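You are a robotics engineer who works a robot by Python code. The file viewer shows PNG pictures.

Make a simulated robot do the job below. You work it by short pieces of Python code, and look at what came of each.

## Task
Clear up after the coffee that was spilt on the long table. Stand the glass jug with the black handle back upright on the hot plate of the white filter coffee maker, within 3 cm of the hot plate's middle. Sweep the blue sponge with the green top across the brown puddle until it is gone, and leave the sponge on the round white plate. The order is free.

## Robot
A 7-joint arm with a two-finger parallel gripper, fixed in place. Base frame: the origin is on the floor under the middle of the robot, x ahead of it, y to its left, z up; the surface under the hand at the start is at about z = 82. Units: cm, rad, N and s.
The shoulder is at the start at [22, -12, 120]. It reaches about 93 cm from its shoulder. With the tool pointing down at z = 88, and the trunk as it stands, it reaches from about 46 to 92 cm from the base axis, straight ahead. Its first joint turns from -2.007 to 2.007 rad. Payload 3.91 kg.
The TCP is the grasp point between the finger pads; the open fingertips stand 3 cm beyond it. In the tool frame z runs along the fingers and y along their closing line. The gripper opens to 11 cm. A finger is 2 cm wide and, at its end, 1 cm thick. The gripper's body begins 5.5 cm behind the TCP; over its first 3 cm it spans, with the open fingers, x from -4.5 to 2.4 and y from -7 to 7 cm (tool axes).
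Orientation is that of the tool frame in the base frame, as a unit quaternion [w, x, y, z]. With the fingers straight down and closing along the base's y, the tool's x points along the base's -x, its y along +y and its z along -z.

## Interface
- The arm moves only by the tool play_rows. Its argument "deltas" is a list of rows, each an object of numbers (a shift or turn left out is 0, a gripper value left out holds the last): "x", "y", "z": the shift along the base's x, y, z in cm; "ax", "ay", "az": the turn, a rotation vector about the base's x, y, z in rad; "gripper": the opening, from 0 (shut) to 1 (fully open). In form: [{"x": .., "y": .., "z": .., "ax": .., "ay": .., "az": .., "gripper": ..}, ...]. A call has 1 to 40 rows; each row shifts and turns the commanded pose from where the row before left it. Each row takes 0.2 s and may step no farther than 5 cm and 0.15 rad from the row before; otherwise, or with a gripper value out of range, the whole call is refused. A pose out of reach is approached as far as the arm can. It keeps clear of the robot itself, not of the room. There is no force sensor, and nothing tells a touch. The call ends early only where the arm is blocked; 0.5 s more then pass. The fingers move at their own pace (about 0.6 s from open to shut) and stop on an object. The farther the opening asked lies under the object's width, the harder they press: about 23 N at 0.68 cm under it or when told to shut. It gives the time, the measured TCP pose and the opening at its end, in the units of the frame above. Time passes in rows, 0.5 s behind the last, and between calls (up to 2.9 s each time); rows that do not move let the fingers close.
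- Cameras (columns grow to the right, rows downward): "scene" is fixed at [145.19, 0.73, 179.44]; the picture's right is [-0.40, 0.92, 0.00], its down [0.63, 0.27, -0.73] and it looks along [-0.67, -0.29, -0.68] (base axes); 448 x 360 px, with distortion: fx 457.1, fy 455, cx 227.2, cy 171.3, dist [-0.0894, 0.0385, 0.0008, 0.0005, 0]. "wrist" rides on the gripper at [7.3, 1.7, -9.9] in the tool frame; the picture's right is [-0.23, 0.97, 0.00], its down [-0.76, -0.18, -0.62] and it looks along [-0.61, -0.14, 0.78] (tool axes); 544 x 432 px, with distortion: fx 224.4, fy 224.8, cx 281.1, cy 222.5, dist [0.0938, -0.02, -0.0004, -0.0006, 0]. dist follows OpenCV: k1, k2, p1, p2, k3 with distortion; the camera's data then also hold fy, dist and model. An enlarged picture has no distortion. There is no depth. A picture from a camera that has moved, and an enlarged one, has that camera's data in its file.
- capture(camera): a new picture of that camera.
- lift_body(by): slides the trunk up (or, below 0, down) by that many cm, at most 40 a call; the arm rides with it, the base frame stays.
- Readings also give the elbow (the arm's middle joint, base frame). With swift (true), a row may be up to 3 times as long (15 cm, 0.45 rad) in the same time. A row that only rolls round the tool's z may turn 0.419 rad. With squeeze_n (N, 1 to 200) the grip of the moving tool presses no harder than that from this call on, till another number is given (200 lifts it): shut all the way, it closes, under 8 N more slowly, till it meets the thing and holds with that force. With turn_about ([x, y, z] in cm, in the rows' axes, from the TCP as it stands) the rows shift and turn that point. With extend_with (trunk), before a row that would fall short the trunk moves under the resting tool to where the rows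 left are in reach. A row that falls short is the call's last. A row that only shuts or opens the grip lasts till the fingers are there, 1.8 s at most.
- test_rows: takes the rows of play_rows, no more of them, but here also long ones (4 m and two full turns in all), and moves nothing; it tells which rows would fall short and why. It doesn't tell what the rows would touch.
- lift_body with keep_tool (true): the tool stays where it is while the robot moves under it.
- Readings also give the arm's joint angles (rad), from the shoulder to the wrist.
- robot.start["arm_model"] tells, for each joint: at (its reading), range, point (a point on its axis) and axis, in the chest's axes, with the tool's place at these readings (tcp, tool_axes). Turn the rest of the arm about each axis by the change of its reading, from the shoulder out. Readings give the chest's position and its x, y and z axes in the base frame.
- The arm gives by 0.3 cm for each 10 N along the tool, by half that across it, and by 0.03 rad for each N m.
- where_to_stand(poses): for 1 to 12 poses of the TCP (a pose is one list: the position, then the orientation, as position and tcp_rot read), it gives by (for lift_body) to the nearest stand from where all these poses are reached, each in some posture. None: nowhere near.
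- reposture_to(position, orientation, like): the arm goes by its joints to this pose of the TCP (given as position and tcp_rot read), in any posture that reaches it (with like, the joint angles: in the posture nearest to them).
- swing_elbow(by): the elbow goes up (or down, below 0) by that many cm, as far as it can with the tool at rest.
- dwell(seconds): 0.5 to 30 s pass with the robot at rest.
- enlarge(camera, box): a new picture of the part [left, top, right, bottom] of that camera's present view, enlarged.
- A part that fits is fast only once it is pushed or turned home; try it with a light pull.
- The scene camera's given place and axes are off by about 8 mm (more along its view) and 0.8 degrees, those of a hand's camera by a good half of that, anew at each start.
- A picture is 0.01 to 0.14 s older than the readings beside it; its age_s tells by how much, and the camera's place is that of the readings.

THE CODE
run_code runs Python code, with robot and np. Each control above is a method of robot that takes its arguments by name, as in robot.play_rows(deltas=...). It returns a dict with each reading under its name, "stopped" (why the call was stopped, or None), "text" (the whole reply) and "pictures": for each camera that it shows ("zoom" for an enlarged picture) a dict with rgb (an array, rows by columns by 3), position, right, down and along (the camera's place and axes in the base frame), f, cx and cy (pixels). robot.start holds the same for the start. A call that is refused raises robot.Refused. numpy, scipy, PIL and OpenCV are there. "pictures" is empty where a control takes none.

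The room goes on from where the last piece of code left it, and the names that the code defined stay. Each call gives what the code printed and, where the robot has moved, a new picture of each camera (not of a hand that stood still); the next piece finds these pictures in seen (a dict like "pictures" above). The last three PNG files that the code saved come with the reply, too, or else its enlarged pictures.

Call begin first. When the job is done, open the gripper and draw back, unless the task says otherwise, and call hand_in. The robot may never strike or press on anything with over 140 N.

Request:
begin()

```text
The code runs in /workdir/runs/start0.
t: 0.0
position: [28.45, -46.97, 115.62]
tcp_rot: [0.0, 0.0, 1.0, 0.001]
grip_width: 11.01
joint angles: [1.119, 0.133, -0.293, 2.225, 0.054, 0.789, -1.447]
elbow: [24.65, -20.14, 157.43]
trunk travel left (down, up): [-77.5, 21.5]
chest position: [22.02, -0.13, 119.87]
chest axes: [[1.0, 0.0, -0.0005], [0.0, 1.0, 0.0009], [0.0005, -0.0009, 1.0]]
at 0 s; pictures: scene, wrist
```

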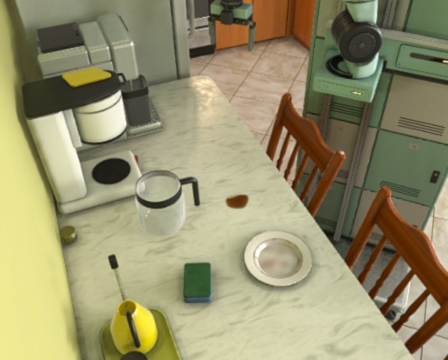

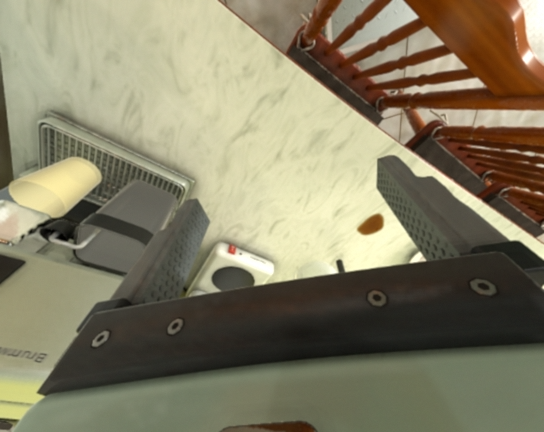

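```python
import json
s=robot.start
for k,v in s.items():
    if k!='pictures': print(k, v)
for c,p in s['pictures'].items():
    print(c, {k:(v if k!='rgb' else v.shape) for k,v in p.items()})
from PIL import Image
Image.fromarray(s['pictures']['scene']['rgb']).resize((1344,1080),Image.LANCZOS).save('a.png')
r=robot.enlarge(camera='scene',box=[10,50,230,250])
print(r['text'])
z=r['pictures']['zoom']; print({k:(v if k!='rgb' else v.shape) for k,v in z.items()})
Image.fromarray(z['rgb']).save('b.png')
```

```text
stopped None
text t: 0.0
position: [28.45, -46.97, 115.62]
tcp_rot: [0.0, 0.0, 1.0, 0.001]
grip_width: 11.01
joint angles: [1.119, 0.133, -0.293, 2.225, 0.054, 0.789, -1.447]
elbow: [24.65, -20.14, 157.43]
trunk travel left (down, up): [-77.5, 21.5]
chest position: [22.02, -0.13, 119.87]
chest axes: [[1.0, 0.0, -0.0005], [0.0, 1.0, 0.0009], [0.0005, -0.0009, 1.0]]
t 0.0
position [28.45, -46.97, 115.62]
tcp_rot [0.0, 0.0, 1.0, 0.001]
grip_width 11.01
joint angles [1.119, 0.133, -0.293, 2.225, 0.054, 0.789, -1.447]
elbow [24.65, -20.14, 157.43]
trunk travel left (down, up) [-77.5, 21.5]
chest position [22.02, -0.13, 119.87]
chest axes [[1.0, 0.0, -0.0005], [0.0, 1.0, 0.0009], [0.0005, -0.0009, 1.0]]
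arm_model {'at': [1.11928, 0.13334, -0.29322, 2.22582, 0.05376, 0.78871, -1.44758], 'range': [[-1.95477, 1.95477], [-0.31416, 2.70526], [-2.56563, 2.56563], [0.03491, 2.56563], [-2.86234, 2.86234], [-2.00713, 2.00713], [-3.00197, 3.00197]], 'point': [[-0.05, -11.9, -9.96], [-0.06, -11.89, 0.04], [0.6, -13.25, 11.39], [2.72, -20.15, 37.39], [4.2, -30.41, 32.46], [6.2, -46.62, 16.26], [6.2, -46.63, 9.26]], 'axis': [[0.0005, -0.0009, -1.0], [0.8998, 0.4363, 0.0], [0.0575, -0.1187, 0.9913], [0.9864, 0.16, -0.0381], [0.0871, -0.7048, -0.7041], [0.9925, 0.1226, 0.0001], [0.0002, -0.0009, -1.0]], 'slides': [False, False, False, False, False, False, False], 'tcp': [6.2, -46.64, -4.24], 'tool_axes': [[-1.0, 0.0003, -0.0002], [0.0003, 1.0, -0.0009], [0.0002, -0.0009, -1.0]]}
scene {'position': array([145.19,   0.73, 179.44]), 'right': array([-0.3969,  0.9179,  0.    ]), 'down': array([ 0.6254,  0.2705, -0.7319]), 'along': array([-0.6718, -0.2905, -0.6814]), 'f': 457.1, 'cx': 227.2, 'cy': 171.3, 'fy': 455.0, 'dist': array([-0.0894,  0.0385,  0.0008,  0.0005,  0.    ]), 'model': 'radial', 'age_s': 0.063, 'rgb': (360, 448, 3)}
wrist {'position': array([ 21.14, -45.15, 125.51]), 'right': array([ 2.281e-01,  9.737e-01, -6.000e-04]), 'down': array([ 0.7621, -0.1782,  0.6225]), 'along': array([ 0.606 , -0.1425, -0.7826]), 'f': 224.4, 'cx': 281.1, 'cy': 222.5, 'fy': 224.8, 'dist': array([ 0.0938, -0.02  , -0.0004, -0.0006,  0.    ]), 'model': 'radial', 'age_s': 0.025, 'rgb': (432, 544, 3)}
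1.74 times; it has an f, cx and cy of its own
{'position': array([145.19,   0.73, 179.44]), 'right': array([-0.3969,  0.9179,  0.    ]), 'down': array([ 0.6254,  0.2705, -0.7319]), 'along': array([-0.6718, -0.2905, -0.6814]), 'f': 795.8, 'cx': 415.4, 'cy': 217.7, 'age_s': 0.063, 'rgb': (358, 448, 3)}
at 0 s; pictures: a.png, b.png
```

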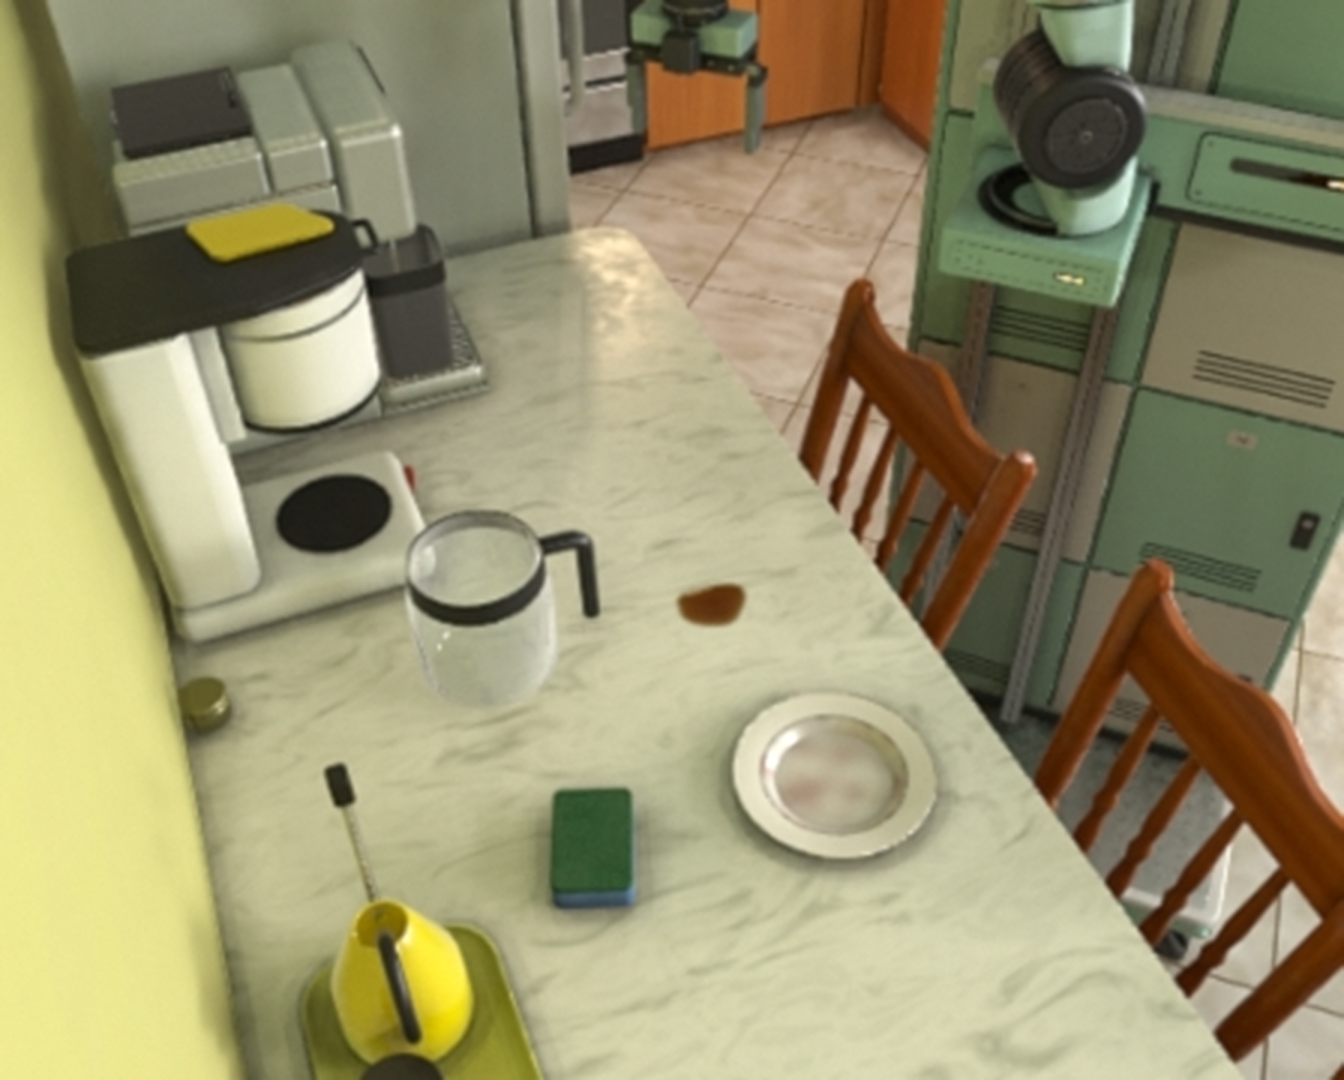

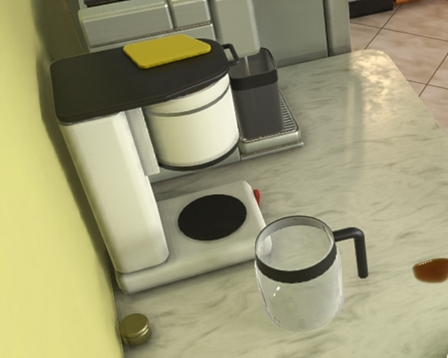

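```python
import cv2
from scipy.spatial.transform import Rotation as Rot
def ray(p,u,v):
    fx=p['f']; fy=p.get('fy',fx)
    K=np.array([[fx,0,p['cx']],[0,fy,p['cy']],[0,0,1.]])
    d=p.get('dist',None)
    if d is None: d=np.zeros(5)
    x,y=cv2.undistortPointsIter(np.array([[[u,v]]],float),K,np.array(d,float),None,None,(3,100,1e-9))[0,0]
    r=x*np.array(p['right'])+y*np.array(p['down'])+np.array(p['along'])
    return np.array(p['position'],float), r/np.linalg.norm(r)
def onz(p,u,v,z):
    o,r=ray(p,u,v); return o+r*(z-o[2])/r[2]
def proj(p,P):
    P=np.atleast_2d(np.array(P,float))-np.array(p['position'])
    M=np.array([p['right'],p['down'],p['along']])
    q=P@np.linalg.inv(M); x=q[:,0]/q[:,2]; y=q[:,1]/q[:,2]
    d=p.get('dist',None)
    if d is None: d=np.zeros(5)
    r2=x*x+y*y; k=1+d[0]*r2+d[1]*r2**2+d[4]*r2**3
    xd=x*k+2*d[2]*x*y+d[3]*(r2+2*x*x); yd=y*k+d[2]*(r2+2*y*y)+2*d[3]*x*y
    return np.c_[p['f']*xd+p['cx'],p.get('fy',p['f'])*yd+p['cy']]
def tri(obs):
    A=np.zeros((3,3));b=np.zeros(3);rs=[]
    for p,u,v in obs:
        o,r=ray(p,u,v);M=np.eye(3)-np.outer(r,r);A+=M;b+=M@o;rs.append((o,M))
    X=np.linalg.solve(A,b)
    return X,[round(float(np.linalg.norm(M@(X-o))),2) for o,M in rs]
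np.set_printoptions(precision=2,suppress=True)
S0=s['pictures']['scene'];W0=s['pictures']['wrist']
print('puddle',tri([(S0,237,201.5),(W0,371,224.5)]))
print('hot',tri([(S0,111.3,171),(W0,233,278)]))
print('switch',tri([(S0,137,159),(W0,232,249)]))
for n,u,v,z in [('puddle',237,201.5,82),('plate',278,258,84),('sponge',197.5,280,85),('jugbot',163,220,82),('jugtop',158.5,187,96),('hot',111.3,171,86),('corner',207,77,82),('edge',410,359,82),('chair1a',287,95,100),('chair1b',340,153,100),('chair2',385,189,100),('wall',58,215,82),('wall2',80,359,82),('kettle',134,335,84)]:
    print(n,onz(S0,u,v,z))
Z={}
def enl(cam,box,name,scale=2):
    z=robot.enlarge(camera=cam,box=box)['pictures']['zoom']; Z[name]=z
    im=Image.fromarray(z['rgb']); im.resize((im.width*scale,im.height*scale),Image.LANCZOS).save(name+'.png'); return z
enl('scene',[120,160,220,240],'jug0')
enl('scene',[45,115,165,215],'hot0')
enl('scene',[170,185,320,310],'sp0')
```

```text
puddle (array([ 60.21, -32.33,  82.52]), [0.54, 0.54])
hot (array([ 67.55, -70.12,  86.56]), [0.59, 0.59])
switch (array([ 58.29, -67.13,  85.01]), [0.5, 0.5])
puddle [ 59.92 -33.02  82.  ]
plate [ 75.88 -15.12  84.  ]
sponge [ 90.57 -30.73  85.  ]
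jugbot [ 74.82 -49.37  82.  ]
jugtop [ 75.48 -48.79  96.  ]
hot [ 66.83 -71.3   86.  ]
corner [  0.72 -70.66  82.  ]
edge [89.14 20.43 82.  ]
chair1a [ 27.16 -29.94 100.  ]
chair1b [ 48.22  -8.26 100.  ]
chair2 [ 57.29   5.22 100.  ]
wall [ 85.34 -78.06  82.  ]
wall2 [117.89 -46.4   82.  ]
kettle [108.81 -37.69  84.  ]
at 0 s; pictures: jug0.png, hot0.png, sp0.png
```

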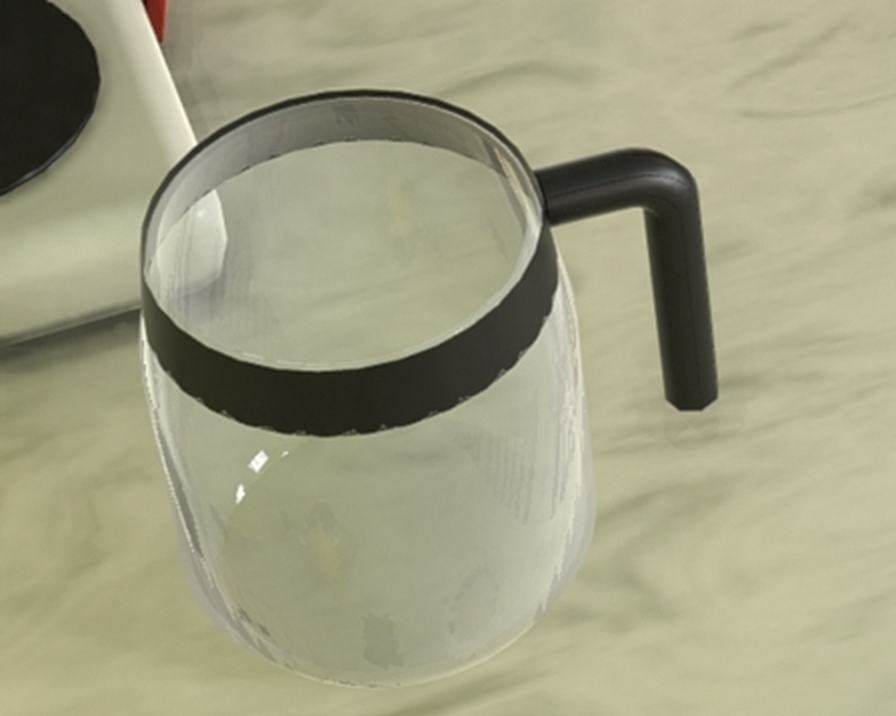

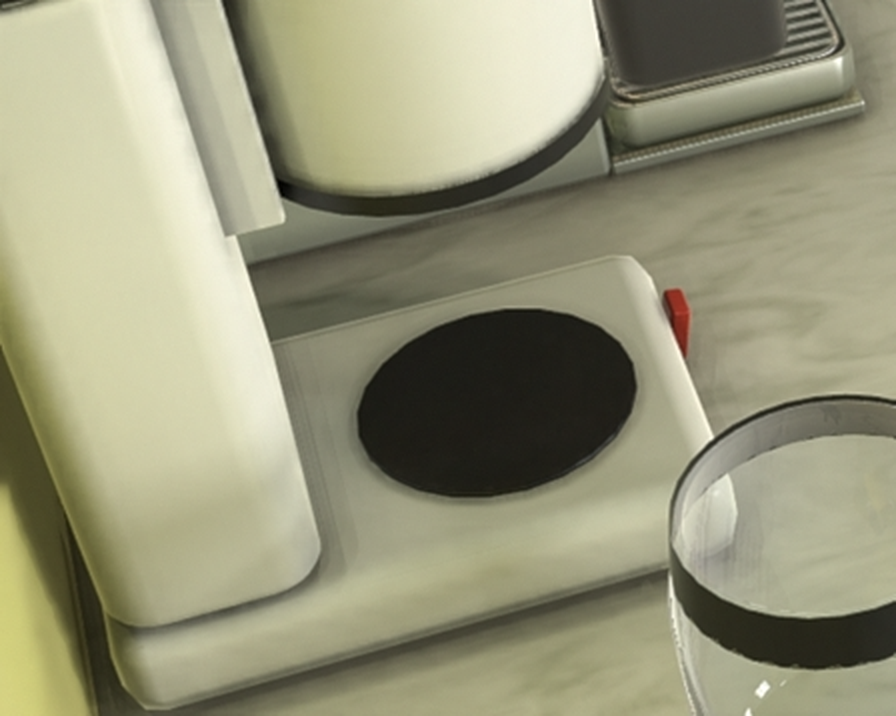

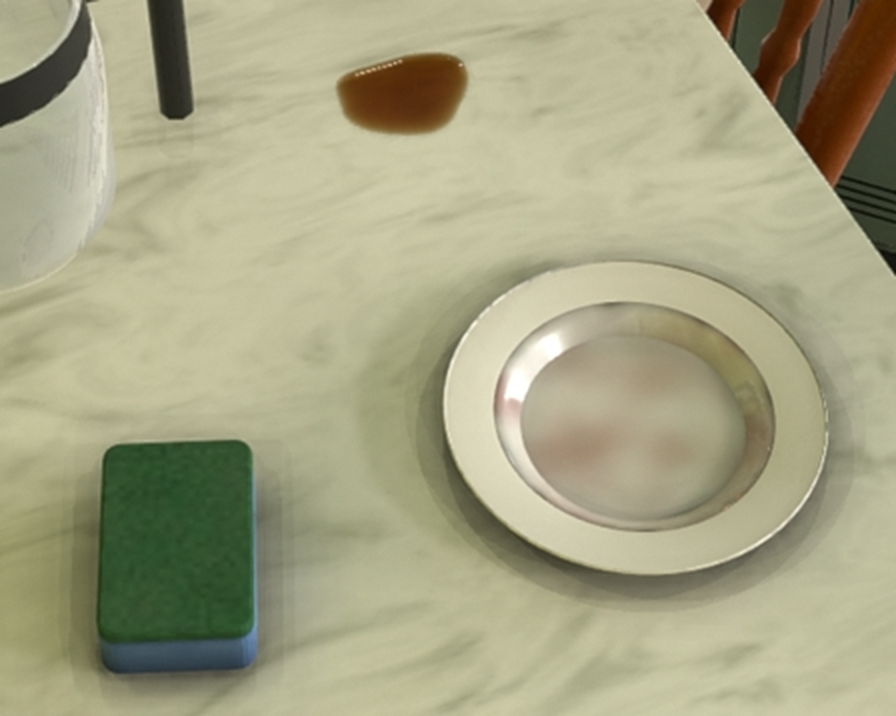

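```python
st={'r':s}
def q2R(q): return Rot.from_quat([q[1],q[2],q[3],q[0]])
def R2q(R):
    q=R.as_quat(); return [float(q[3]),float(q[0]),float(q[1]),float(q[2])]
def cur(): return np.array(st['r']['position'],float), q2R(st['r']['tcp_rot'])
def frame(zd,xd):
    z=np.array(zd,float);z/=np.linalg.norm(z);x=np.array(xd,float);x-=z*(x@z);x/=np.linalg.norm(x)
    return Rot.from_matrix(np.c_[x,np.cross(z,x),z])
def ori(yaw,pitch=0):
    # yaw (deg): heading of the fingers' lean / camera view; pitch (deg): lean from straight down towards the heading; camera on the near (under) side
    return Rot.from_euler('z',yaw,degrees=True)*Rot.from_euler('y',-pitch,degrees=True)*frame([0,0,-1],[-1,0,0])
def mkrows(p0,R0,p1,R1,step=3.0,astep=0.1,g=None):
    dp=np.array(p1,float)-p0; rv=(R1*R0.inv()).as_rotvec()
    n=int(max(1,np.ceil(np.linalg.norm(dp)/step),np.ceil(np.linalg.norm(rv)/astep)))
    row=dict(zip(['x','y','z','ax','ay','az'],[float(a) for a in np.r_[dp/n,rv/n]]))
    if g is not None: row['gripper']=g
    return [dict(row) for _ in range(n)]
def path(wps,step=3.0,astep=0.1):
    p,R=cur();rows=[]
    for w in wps:
        p1=np.array(w[0],float) if w[0] is not None else p; R1=w[1] if len(w)>1 and w[1] is not None else R
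        rows+=mkrows(p,R,p1,R1,step,astep);p,R=p1,R1
    return rows
def show(r):
    print('t',r['t'],'pos',r['position'],'rot',r['tcp_rot'],'grip',r['grip_width'],'stopped',r['stopped']);print('  q',r['joint angles'],'elbow',r['elbow'],'chest',r['chest position'])
def play(rows,**kw):
    for i in range(0,len(rows),40):
        r=robot.play_rows(deltas=rows[i:i+40],**kw); st['r']=r
        if r['stopped']: print(r['text']);break
    show(r); return r
def go(*wps,step=3.0,astep=0.1,**kw): return play(path(wps,step,astep),**kw)
def test(*wps):
    rows=path(wps,1000,10); r=robot.test_rows(deltas=rows); print(r['text']); return r
def cap(cam,name=None,scale=2):
    p=robot.capture(camera=cam)['pictures'][cam]
    if name:
        Z[name]=p; im=Image.fromarray(p['rgb']); im.resize((im.width*scale,im.height*scale),Image.LANCZOS).save(name+'.png')
    return p
print(R2q(ori(0)))
test(([45,-40,122],ori(0)),([58,-30,120],ori(-10,-5)))
```

```text
[0.0, 0.0, 1.0, 0.0]
every row is in reach
at 0 s; pictures: scene, wrist
```

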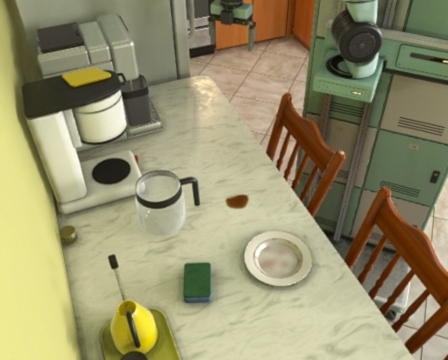

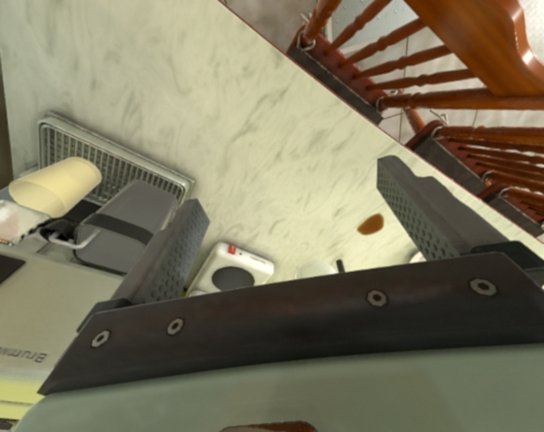

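```python
go(([45,-40,120],ori(0)),([62,-33,116],ori(-10,5)),step=4)
W1=cap('wrist','W1');S1=cap('scene')
```

```text
t 3.4 pos [61.81, -32.89, 116.17] rot [0.043, 0.087, 0.995, -0.004] grip 11.01 stopped None
  q [0.513, 0.291, 0.023, 1.972, 0.026, 0.796, -0.335] elbow [34.91, -19.43, 155.24] chest [22.06, -0.11, 119.86]
at 3 s; pictures: scene, wrist, W1.png
```

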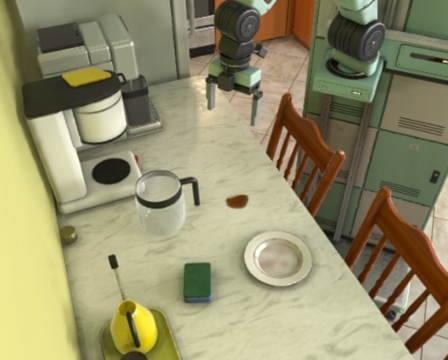

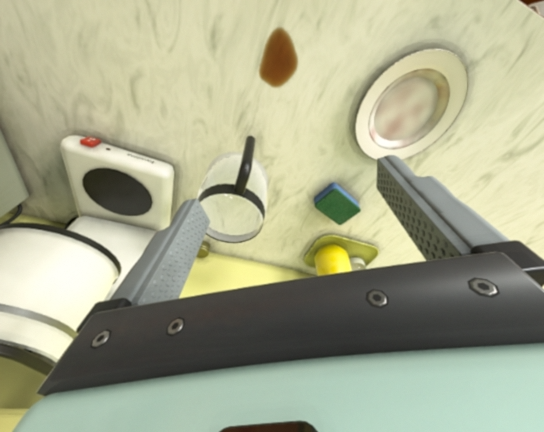

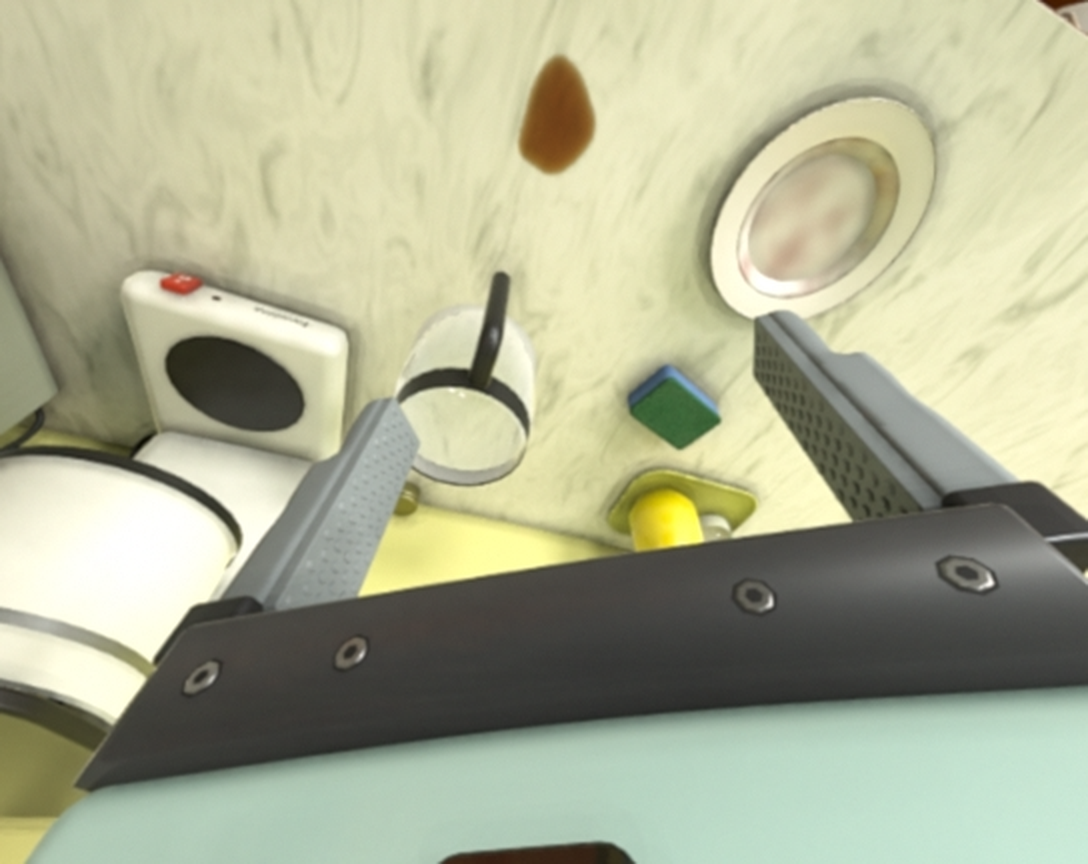

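```python
st['r']=robot.dwell(seconds=0.5);show(st['r'])
W1=cap('wrist')
enl('wrist',[170,115,320,250],'jug1')
enl('wrist',[50,120,190,240],'hot1')
enl('wrist',[290,160,380,240],'sp1')
```

```text
t 3.9 pos [61.79, -32.92, 116.18] rot [0.043, 0.087, 0.995, -0.004] grip 11.01 stopped None
  q [0.515, 0.291, 0.023, 1.974, 0.026, 0.796, -0.335] elbow [34.91, -19.43, 155.24] chest [22.06, -0.11, 119.86]
at 4 s; pictures: scene, wrist, jug1.png, hot1.png, sp1.png
```

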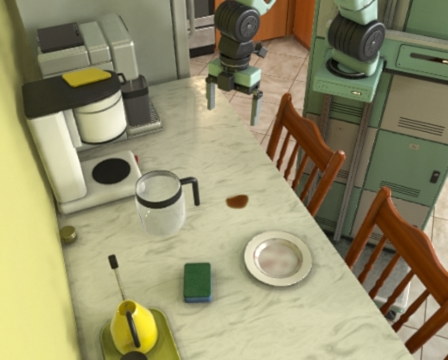

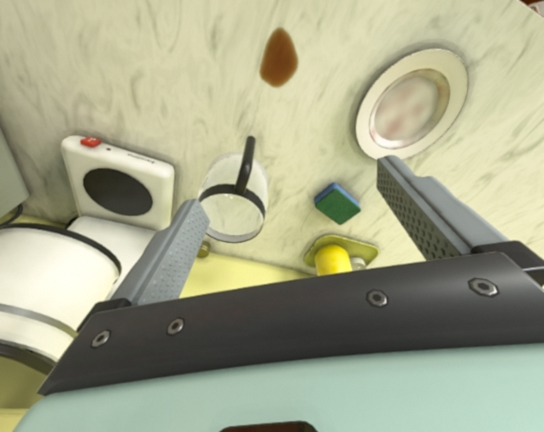

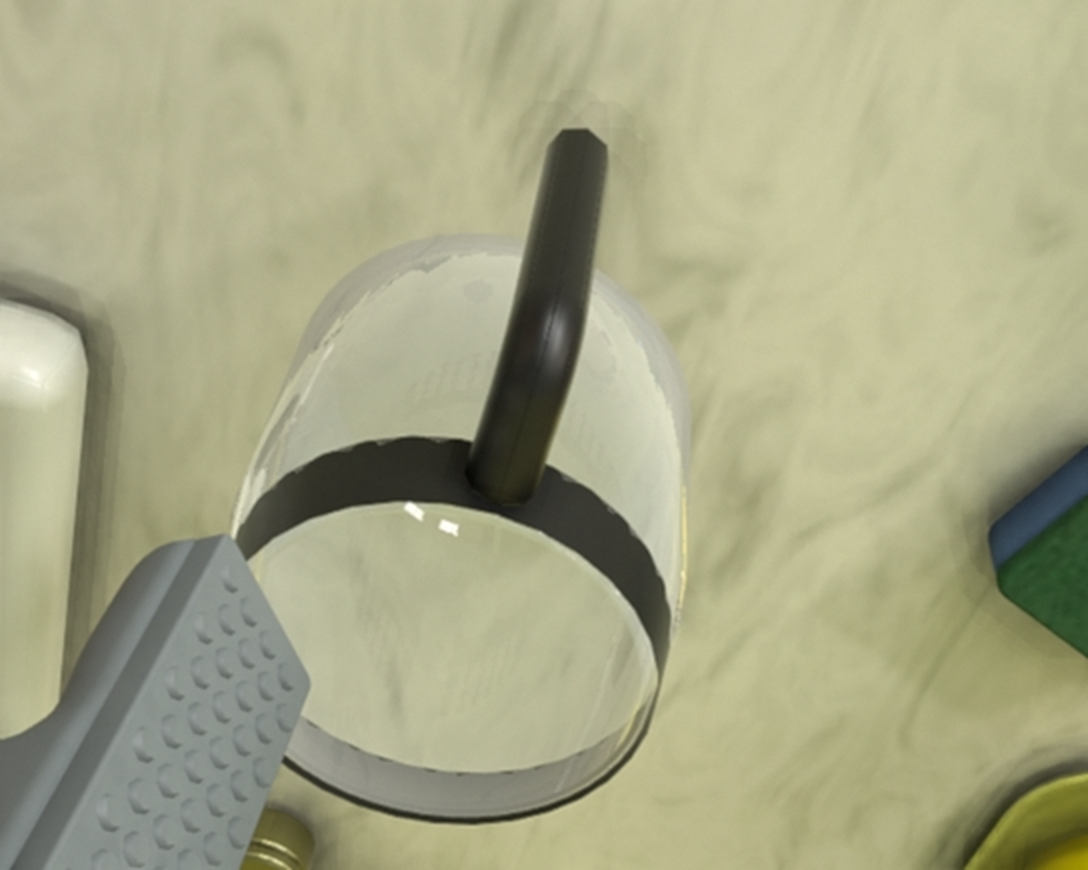

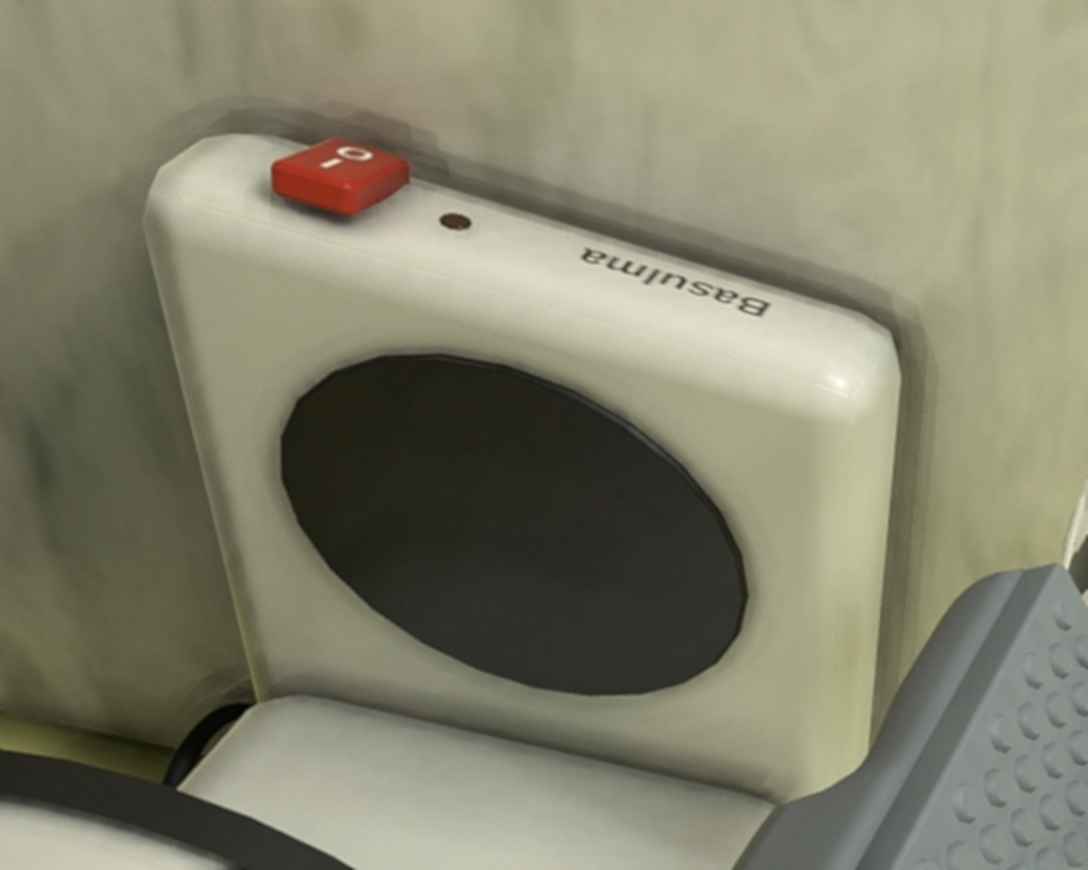

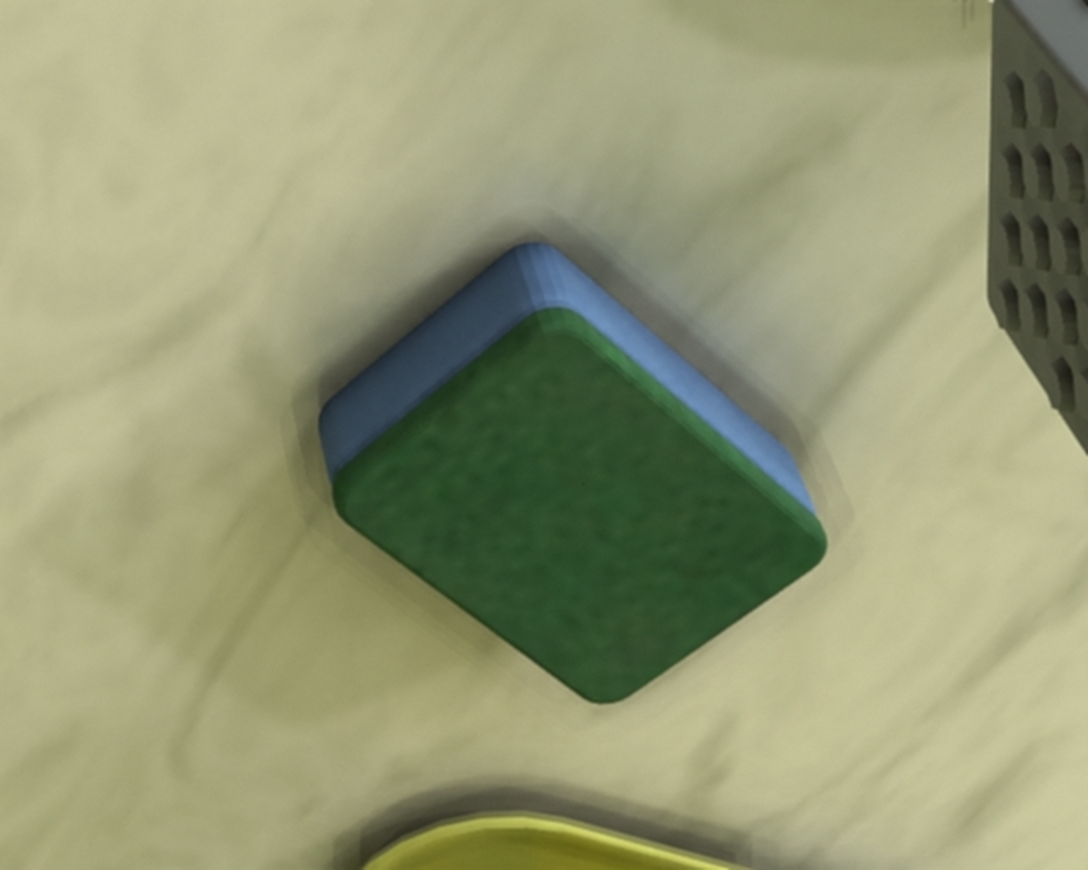

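```python
from scipy.optimize import least_squares
def o2(n,U,V,sc=2): return (Z[n],(U+0.5)/sc-0.5,(V+0.5)/sc-0.5)
def fitcircle(obs,x0,fixz=None):
    def res(x):
        z=x[2] if fixz is None else fixz
        return [np.linalg.norm(onz(*o,z)[:2]-x[:2])-x[3] for o in obs]
    r=least_squares(res,x0); return r.x, float(np.abs(r.fun).max())
rim0=[o2('jug0',*p) for p in [(360,90),(250,114),(175,168),(142,250),(170,322),(240,360),(320,371),(420,352),(500,305),(545,225),(510,140),(440,101)]]
rim1=[o2('jug1',*p) for p in [(420,502),(330,513),(255,557),(540,519),(620,585),(662,680),(620,770),(550,812),(470,823),(370,808),(290,768)]]
print('rim',fitcircle(rim0+rim1,[75,-48,96,5]))
hp0=[o2('hot0',*p) for p in [(358,418),(380,365),(440,323),(520,308),(595,325),(636,380),(615,438),(550,481),(470,495),(390,470)]]
hp1=[o2('hot1',*p) for p in [(281,450),(295,402),(375,358),(440,355),(570,392),(680,467),(746,595),(715,668),(600,694),(480,672),(370,607),(300,520)]]
print('hot',fitcircle(hp0+hp1,[67,-70,86,6]))
print('handle tip',tri([o2('jug0',692,400),o2('jug1',578,148)]))
print('handle root',tri([o2('jug0',545,197),o2('jug1',505,478)]))
print('handle bend',tri([o2('jug0',662,185),o2('jug1',548,335)]))
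for a,b in [((104,447),(338,497)),((248,443),(553,318)),((252,630),(823,548)),((101,635),(605,702))]:
    print('sp',tri([o2('sp0',*a),o2('sp1',*b)]))
print('puddle',tri([o2('sp0',403,93),(W1,279,58)]))
```

```text
rim (array([ 75.26, -48.53,  96.35,   5.88]), 0.6532563169541294)
hot (array([ 67.31, -70.44,  86.7 ,   5.84]), 0.5106685022644264)
handle tip (array([ 68.13, -41.34,  84.87]), [0.45, 0.45])
handle root (array([ 71.15, -44.17,  95.33]), [0.51, 0.51])
handle bend (array([ 68.51, -41.61,  94.49]), [0.55, 0.55])
sp (array([ 87.69, -35.17,  85.34]), [0.56, 0.56])
sp (array([ 84.95, -29.69,  85.34]), [0.34, 0.34])
sp (array([ 93.29, -25.7 ,  85.25]), [0.26, 0.26])
sp (array([ 96.  , -31.2 ,  85.25]), [0.38, 0.38])
puddle (array([ 60.07, -32.28,  82.4 ]), [0.58, 0.58])
at 4 s; pictures: none, as the robot has not moved
```

```python
views=[]
def view(name):
    p=cap('wrist',name); views.append((name,p,cur())); return p
view('V1')
go(([72,-24,108],ori(-50,10)),step=4); view('V2')
go(([76,-30,108],ori(25,5)),step=4); view('V3')
go(([56,-42,106],ori(-35,25)),step=4); view('V4')
```

```text
t 5.8 pos [72.2, -23.86, 108.04] rot [0.076, 0.423, 0.902, -0.038] grip 11.01 stopped None
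  q [0.04, 0.552, -0.192, 1.855, -0.016, 0.609, 0.693] elbow [45.27, -13.46, 150.52] chest [22.14, -0.14, 119.88]
t 9.3 pos [75.89, -30.12, 107.97] rot [0.045, -0.217, 0.975, 0.012] grip 11.01 stopped None
  q [0.564, 0.703, 0.319, 1.587, -0.192, 0.822, -0.632] elbow [45.72, -25.5, 146.7] chest [22.1, -0.06, 120.04]
t 11.8 pos [55.87, -41.87, 105.99] rot [0.205, 0.294, 0.931, -0.065] grip 11.01 stopped None
  q [0.874, 0.408, 0.145, 2.293, 0.098, 0.012, -0.239] elbow [34.51, -25.94, 153.5] chest [22.06, -0.07, 120.05]
at 12 s; pictures: scene, wrist, V2.png, V3.png, V4.png
```

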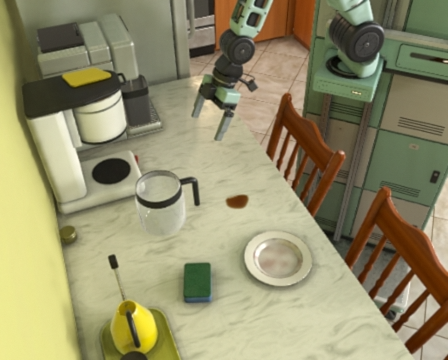

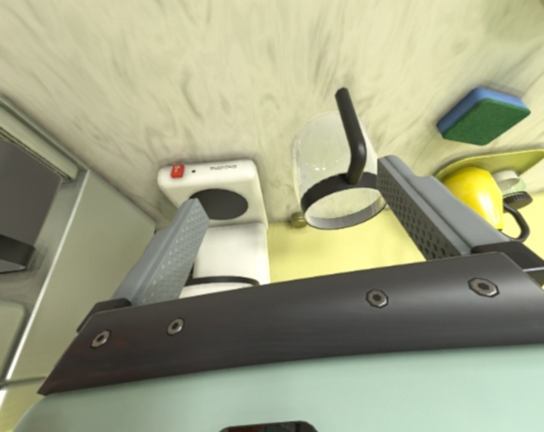

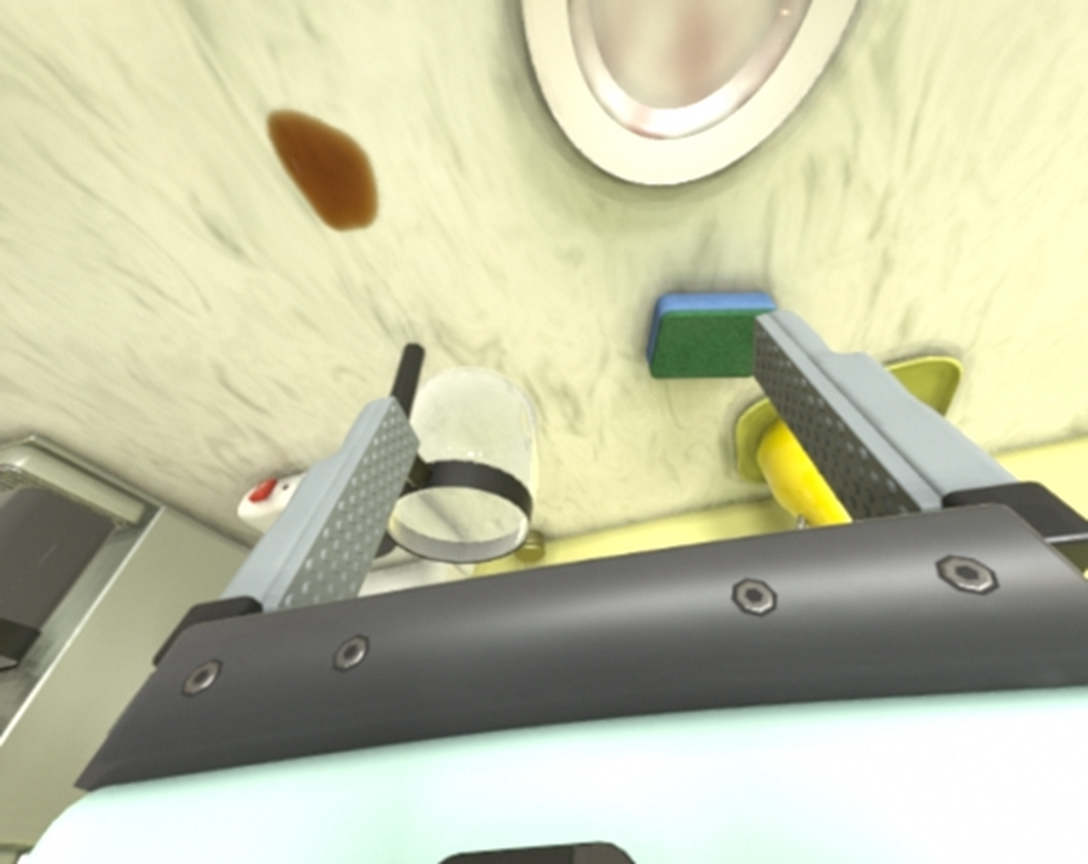

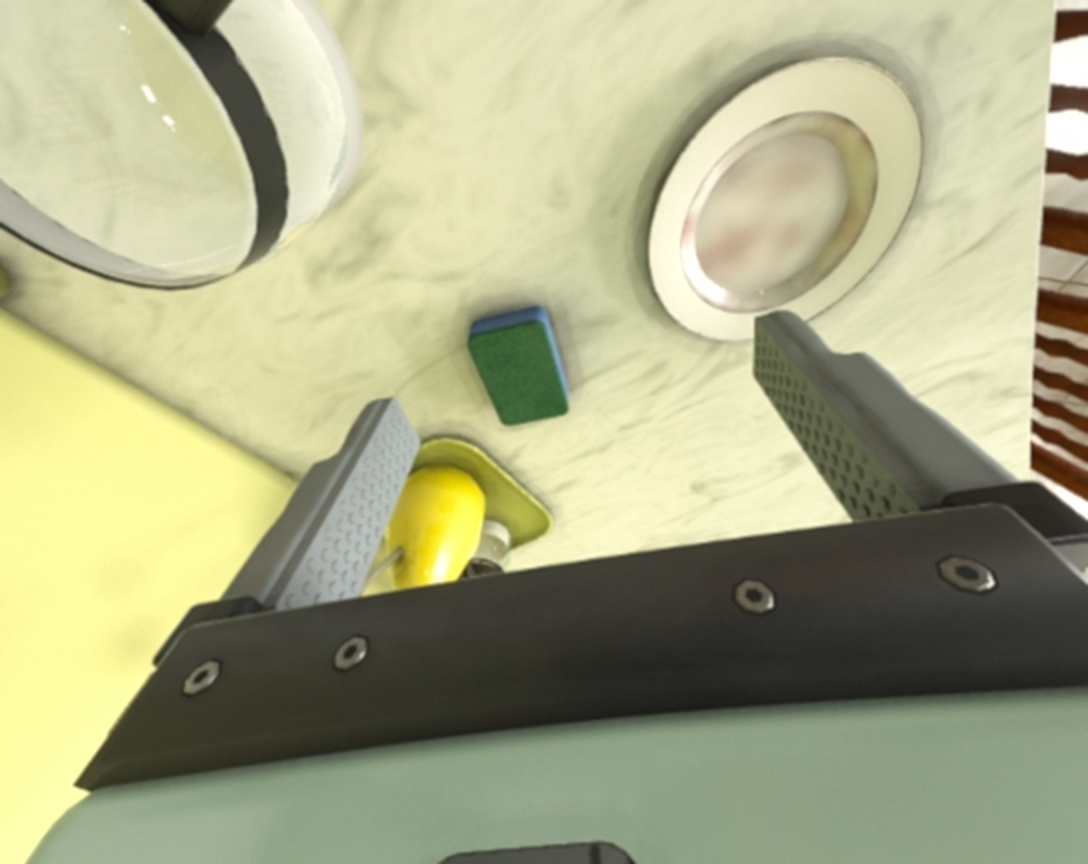

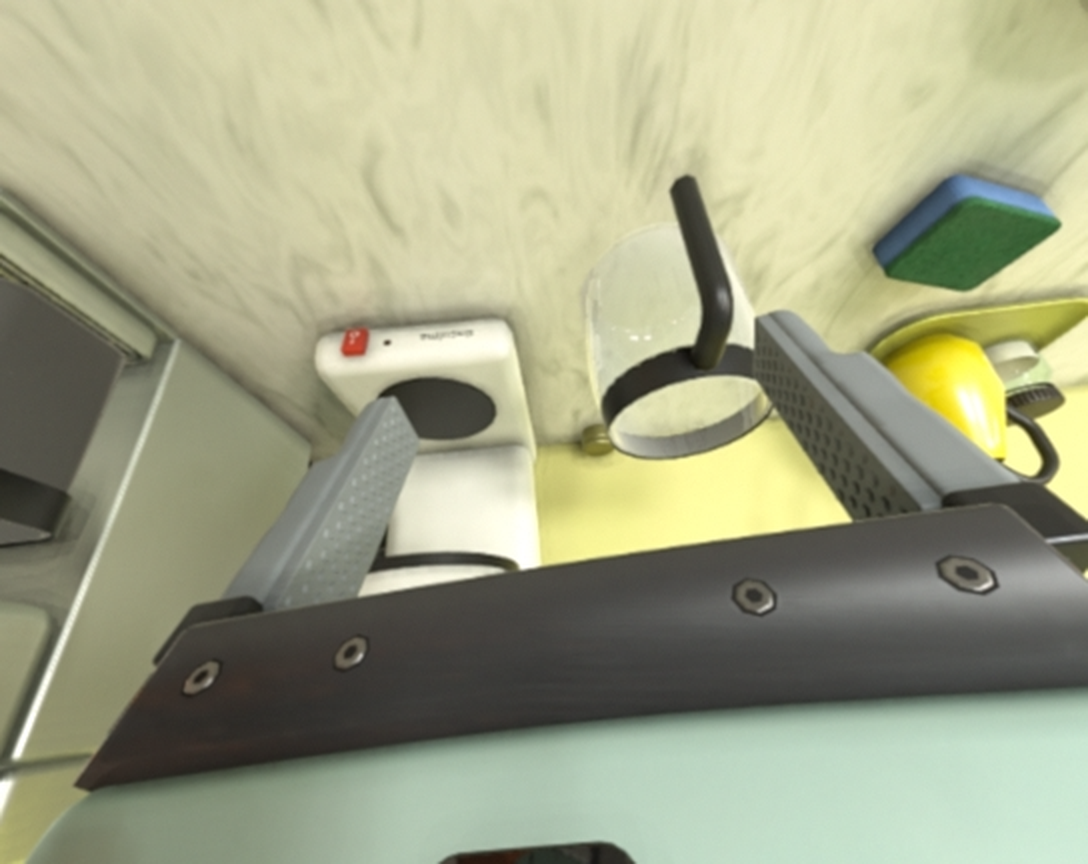

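```python
import os
X0,X1,Y0,Y1,RES=30,110,-80,0,0.15
gx,gy=np.meshgrid(np.arange(X0,X1,RES),np.arange(Y0,Y1,RES))
def rect(p,z=82.0,mask=None):
    P=np.c_[gx.ravel(),gy.ravel(),np.full(gx.size,z)]
    uv=proj(p,P).astype(np.float32)
    d=P-p['position']; c=(d@p['along'])/np.linalg.norm(d,axis=1)
    uv[c<0.5]=-100
    mx=uv[:,0].reshape(gx.shape);my=uv[:,1].reshape(gx.shape)
    im=cv2.remap(p['rgb'],mx,my,cv2.INTER_CUBIC)
    m=np.full(p['rgb'].shape[:2],255,np.uint8) if mask is None else mask
    mm=cv2.remap(m,mx,my,cv2.INTER_NEAREST)
    im[mm==0]=0
    return im,mm
wm=np.full((432,544),255,np.uint8)
cv2.fillPoly(wm,[np.array([(0,432),(30,390),(75,310),(150,228),(183,193),(202,193),(216,220),(190,290),(420,256),(372,185),(372,153),(398,150),(440,173),(544,245),(544,432)])],0)
zs=robot.enlarge(camera='scene',box=[130,145,330,310])['pictures']['zoom'];Z['zs']=zs
allv=[('W0',W0)]+[(n,p) for n,p,_ in views]+[('zs',zs)]
Rs=[rect(p,82,wm if n!='zs' else None) for n,p in allv]
Image.fromarray(np.vstack([np.hstack([r[0] for r in Rs[:3]]),np.hstack([r[0] for r in Rs[3:]])])).save('rect.png')
```

```text
at 12 s; pictures: rect.png
```

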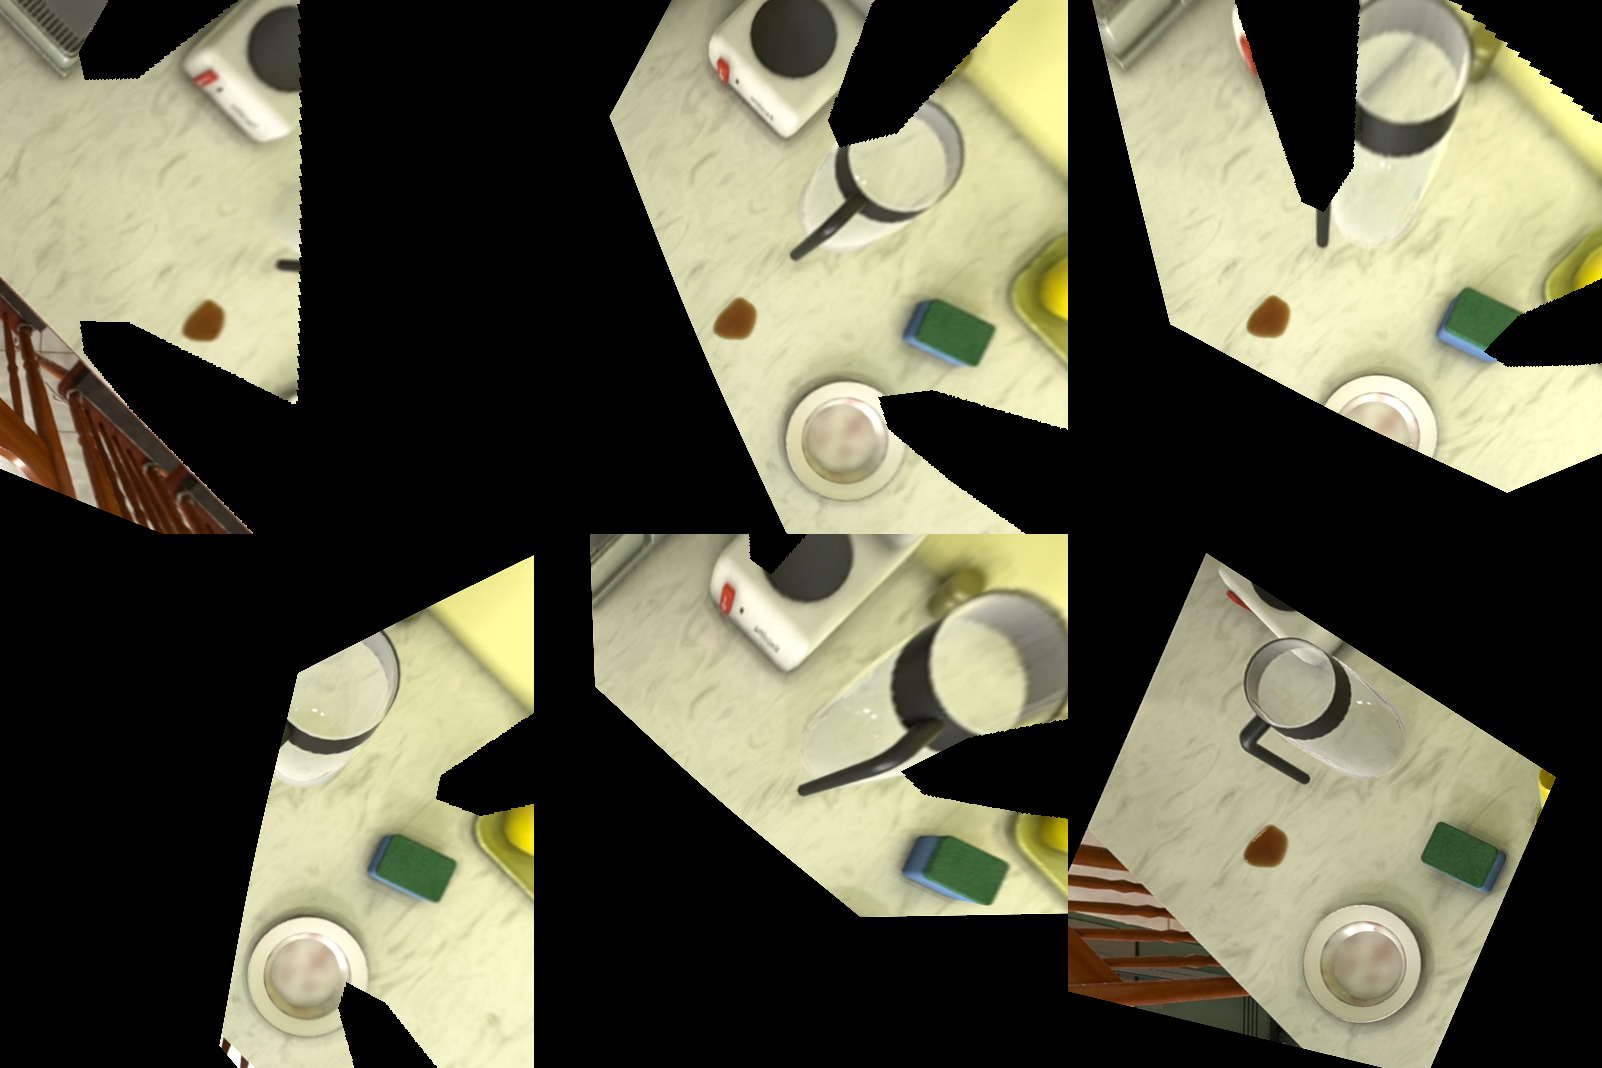

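```python
def prep(im,mm):
    g=im.astype(np.float32).mean(2)
    lg=np.log(g+5)
    hp=cv2.GaussianBlur(lg,(0,0),1.0)-cv2.GaussianBlur(lg,(0,0),5)
    bad=(np.abs(hp)>0.12)|(mm==0)
    return hp,cv2.dilate(bad.astype(np.uint8),np.ones((7,7)))
PP=[prep(*r) for r in Rs]
matches=[];H=18;SR=14
for i in range(6):
  for j in range(i+1,6):
    a,ba=PP[i];b,bb=PP[j];n=0
    for yy in range(H+SR,a.shape[0]-H-SR,14):
      for xx in range(H+SR,a.shape[1]-H-SR,14):
        if ba[yy-H:yy+H+1,xx-H:xx+H+1].any() or bb[yy-H:yy+H+1,xx-H:xx+H+1].any(): continue
        c=cv2.matchTemplate(b[yy-H-SR:yy+H+SR+1,xx-H-SR:xx+H+SR+1],a[yy-H:yy+H+1,xx-H:xx+H+1],cv2.TM_CCOEFF_NORMED)
        _,mx,_,(u,v)=cv2.minMaxLoc(c)
        if mx<0.7 or u in(0,2*SR) or v in (0,2*SR): continue
        du=0.5*(c[v,u-1]-c[v,u+1])/(c[v,u-1]-2*mx+c[v,u+1]);dv=0.5*(c[v-1,u]-c[v+1,u])/(c[v-1,u]-2*mx+c[v+1,u])
        Pa=np.array([X0+xx*RES,Y0+yy*RES,82]);Pb=Pa+np.array([u+du-SR,v+dv-SR,0])*RES
        matches.append((i,j,Pa,Pb));n+=1
    print(i,j,n,end='; ')
def camM(p): return np.array([p['right'],p['down'],p['along']]).T
def corr(p,d):
    M=camM(p);M2=M@Rot.from_rotvec(d[3:]).as_matrix();q=dict(p)
    q['position']=np.array(p['position'])+M@d[:3];q['right'],q['down'],q['along']=M2.T;return q
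I=np.array([m[0] for m in matches]);J=np.array([m[1] for m in matches]);PA=np.array([m[2] for m in matches]);PB=np.array([m[3] for m in matches])
def reproj(k,P,x):
    p=allv[k][1];d=x[6:12] if k==5 else x[:6];q=corr(p,d)
    r=(P-p['position'])@np.linalg.inv(camM(p)).T@camM(q).T
    return q['position']+r*((x[12]-q['position'][2])/r[:,2])[:,None]
def res(x):
    A=np.zeros_like(PA);B=np.zeros_like(PB)
    for k in range(6):
        A[I==k]=reproj(k,PA[I==k],x);B[J==k]=reproj(k,PB[J==k],x)
    return np.r_[((A-B)[:,:2]/0.15).ravel(),x[:3]/0.3,x[3:6]/0.005,x[6:9]/0.5,x[9:12]/0.008,(x[12]-82)/1]
r=least_squares(res,np.r_[np.zeros(12),82],loss='soft_l1');cal=r.x
print();print(np.round(cal[:3],2),np.degrees(cal[3:6]),cal[6:9],np.degrees(cal[9:12]),cal[12],np.median(np.abs(r.fun))*0.15)
print(np.sqrt(np.diag(np.linalg.inv(r.jac.T@r.jac))))
```

```text
0 1 76; 0 2 79; 0 3 0; 0 4 58; 0 5 53; 1 2 123; 1 3 42; 1 4 73; 1 5 49; 2 3 73; 2 4 62; 2 5 96; 3 4 15; 3 5 27; 4 5 19; 
[-0.18 -0.32  0.4 ] [ 0.16 -0.06  0.21] [1.24 0.38 1.9 ] [-0.11 -0.16  0.71] 81.90816288567702 0.03620625707614522
[0.02 0.05 0.03 0.   0.   0.   0.18 0.21 0.16 0.   0.   0.   0.04]
at 12 s; pictures: none, as the robot has not moved
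```

```python
def C(p):
    return corr(p,cal[6:12]) if abs(p['position'][0]-145.19)<0.01 else corr(p,cal[:6])
def o2(n,U,V,sc=2): return (C(Z[n]),(U+0.5)/sc-0.5,(V+0.5)/sc-0.5)
def cc(l): return [(C(p),u,v) for p,u,v in l]
rim4=[o2('V4',*p) for p in [(606,428),(620,398),(660,382),(720,372),(770,415),(720,448),(660,459),(620,450)]]
print('rim',fitcircle(cc(rim0+rim1),[75,-48,96,5]), fitcircle(cc(rim1)+rim4,[75,-48,96,5]))
print('hot',fitcircle(cc(hp0+hp1),[67,-70,86,6]))
print('handle tip',tri([o2('jug0',692,400),o2('jug1',578,148),o2('V4',684,186),o2('V2',413,351)]))
print('handle root',tri([o2('jug0',545,197),o2('jug1',505,478),o2('V4',706,357)]))
print('handle bend',tri([o2('jug0',662,185),o2('jug1',548,335),o2('V4',717,300)]))
for a,b,c in [((104,447),(338,497),(472,340)),((248,443),(553,318),(543,322)),((252,630),(823,548),(567,410)),((101,635),(605,702),(505,423))]:
    print('sp',tri([o2('sp0',*a),o2('sp1',*b),o2('V3',*c)]))
print('puddle',tri([o2('sp0',403,93),(C(W1),279,58)]))
bk0=[o2('hot0',*p) for p in [(285,201),(330,212),(380,215),(440,209),(500,191),(560,158),(600,115)]]
bk1=[o2('V1',*p) for p in [(10,449),(60,447),(130,458),(190,485),(225,510),(242,538)]]
bk4=[o2('V4',*p) for p in [(380,558),(440,552),(490,555),(518,565)]]
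print('basket',fitcircle(bk0+bk1+bk4,[67,-70,103,7]))
pl0=[o2('sp0',*p) for p in [(443,400),(480,315),(550,272),(630,260),(740,292),(810,365),(828,430),(790,520),(660,574),(540,545),(470,475)]]
pl3=[o2('V3',*p) for p in [(650,255),(675,165),(740,90),(830,57),(900,80),(921,150),(890,235),(820,308),(730,340),(675,315)]]
print('plate',fitcircle(pl0+pl3,[76,-15,84,8]))
enl('scene',[180,60,270,150],'g4')
p,R=cur();im=np.array(Image.open('g4.png'))
for t in [(0,0,0),(1,5.5,3),(-1,5.5,3),(1,-5.5,3),(-1,-5.5,3),(1,6.5,3),(-1,6.5,3),(1,-6.5,3),(-1,-6.5,3)]:
    u=proj(C(Z['g4']),p+R.apply(t))[0]*2+0.5;cv2.circle(im,(int(u[0]),int(u[1])),3,(255,0,0),-1)
Image.fromarray(im).save('g4.png')
```

```text
rim (array([ 74.98, -47.9 ,  96.07,   5.75]), 0.26212996787448084) (array([ 75.18, -48.11,  95.72,   5.95]), 0.6896973271866766)
hot (array([ 66.94, -69.5 ,  86.68,   5.76]), 0.15424287843434747)
handle tip (array([ 67.86, -40.95,  84.7 ]), [0.15, 0.14, 0.09, 0.21])
handle root (array([ 70.73, -43.67,  94.9 ]), [0.06, 0.03, 0.07])
handle bend (array([ 68.13, -41.17,  93.94]), [0.09, 0.08, 0.1])
sp (array([ 87.19, -34.81,  84.94]), [0.3, 0.03, 0.27])
sp (array([ 84.58, -29.45,  84.89]), [0.01, 0.09, 0.09])
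sp (array([ 92.84, -25.63,  84.74]), [0.13, 0.15, 0.14])
sp (array([ 95.41, -31.06,  84.77]), [0.04, 0.13, 0.14])
puddle (array([ 59.87, -31.99,  81.63]), [0.2, 0.2])
basket (array([ 66.9 , -69.74, 102.59,   7.32]), 0.1384166847482282)
plate (array([ 75.44, -14.82,  83.49,   8.42]), 0.31639195248910035)
at 12 s; pictures: g4.png
```

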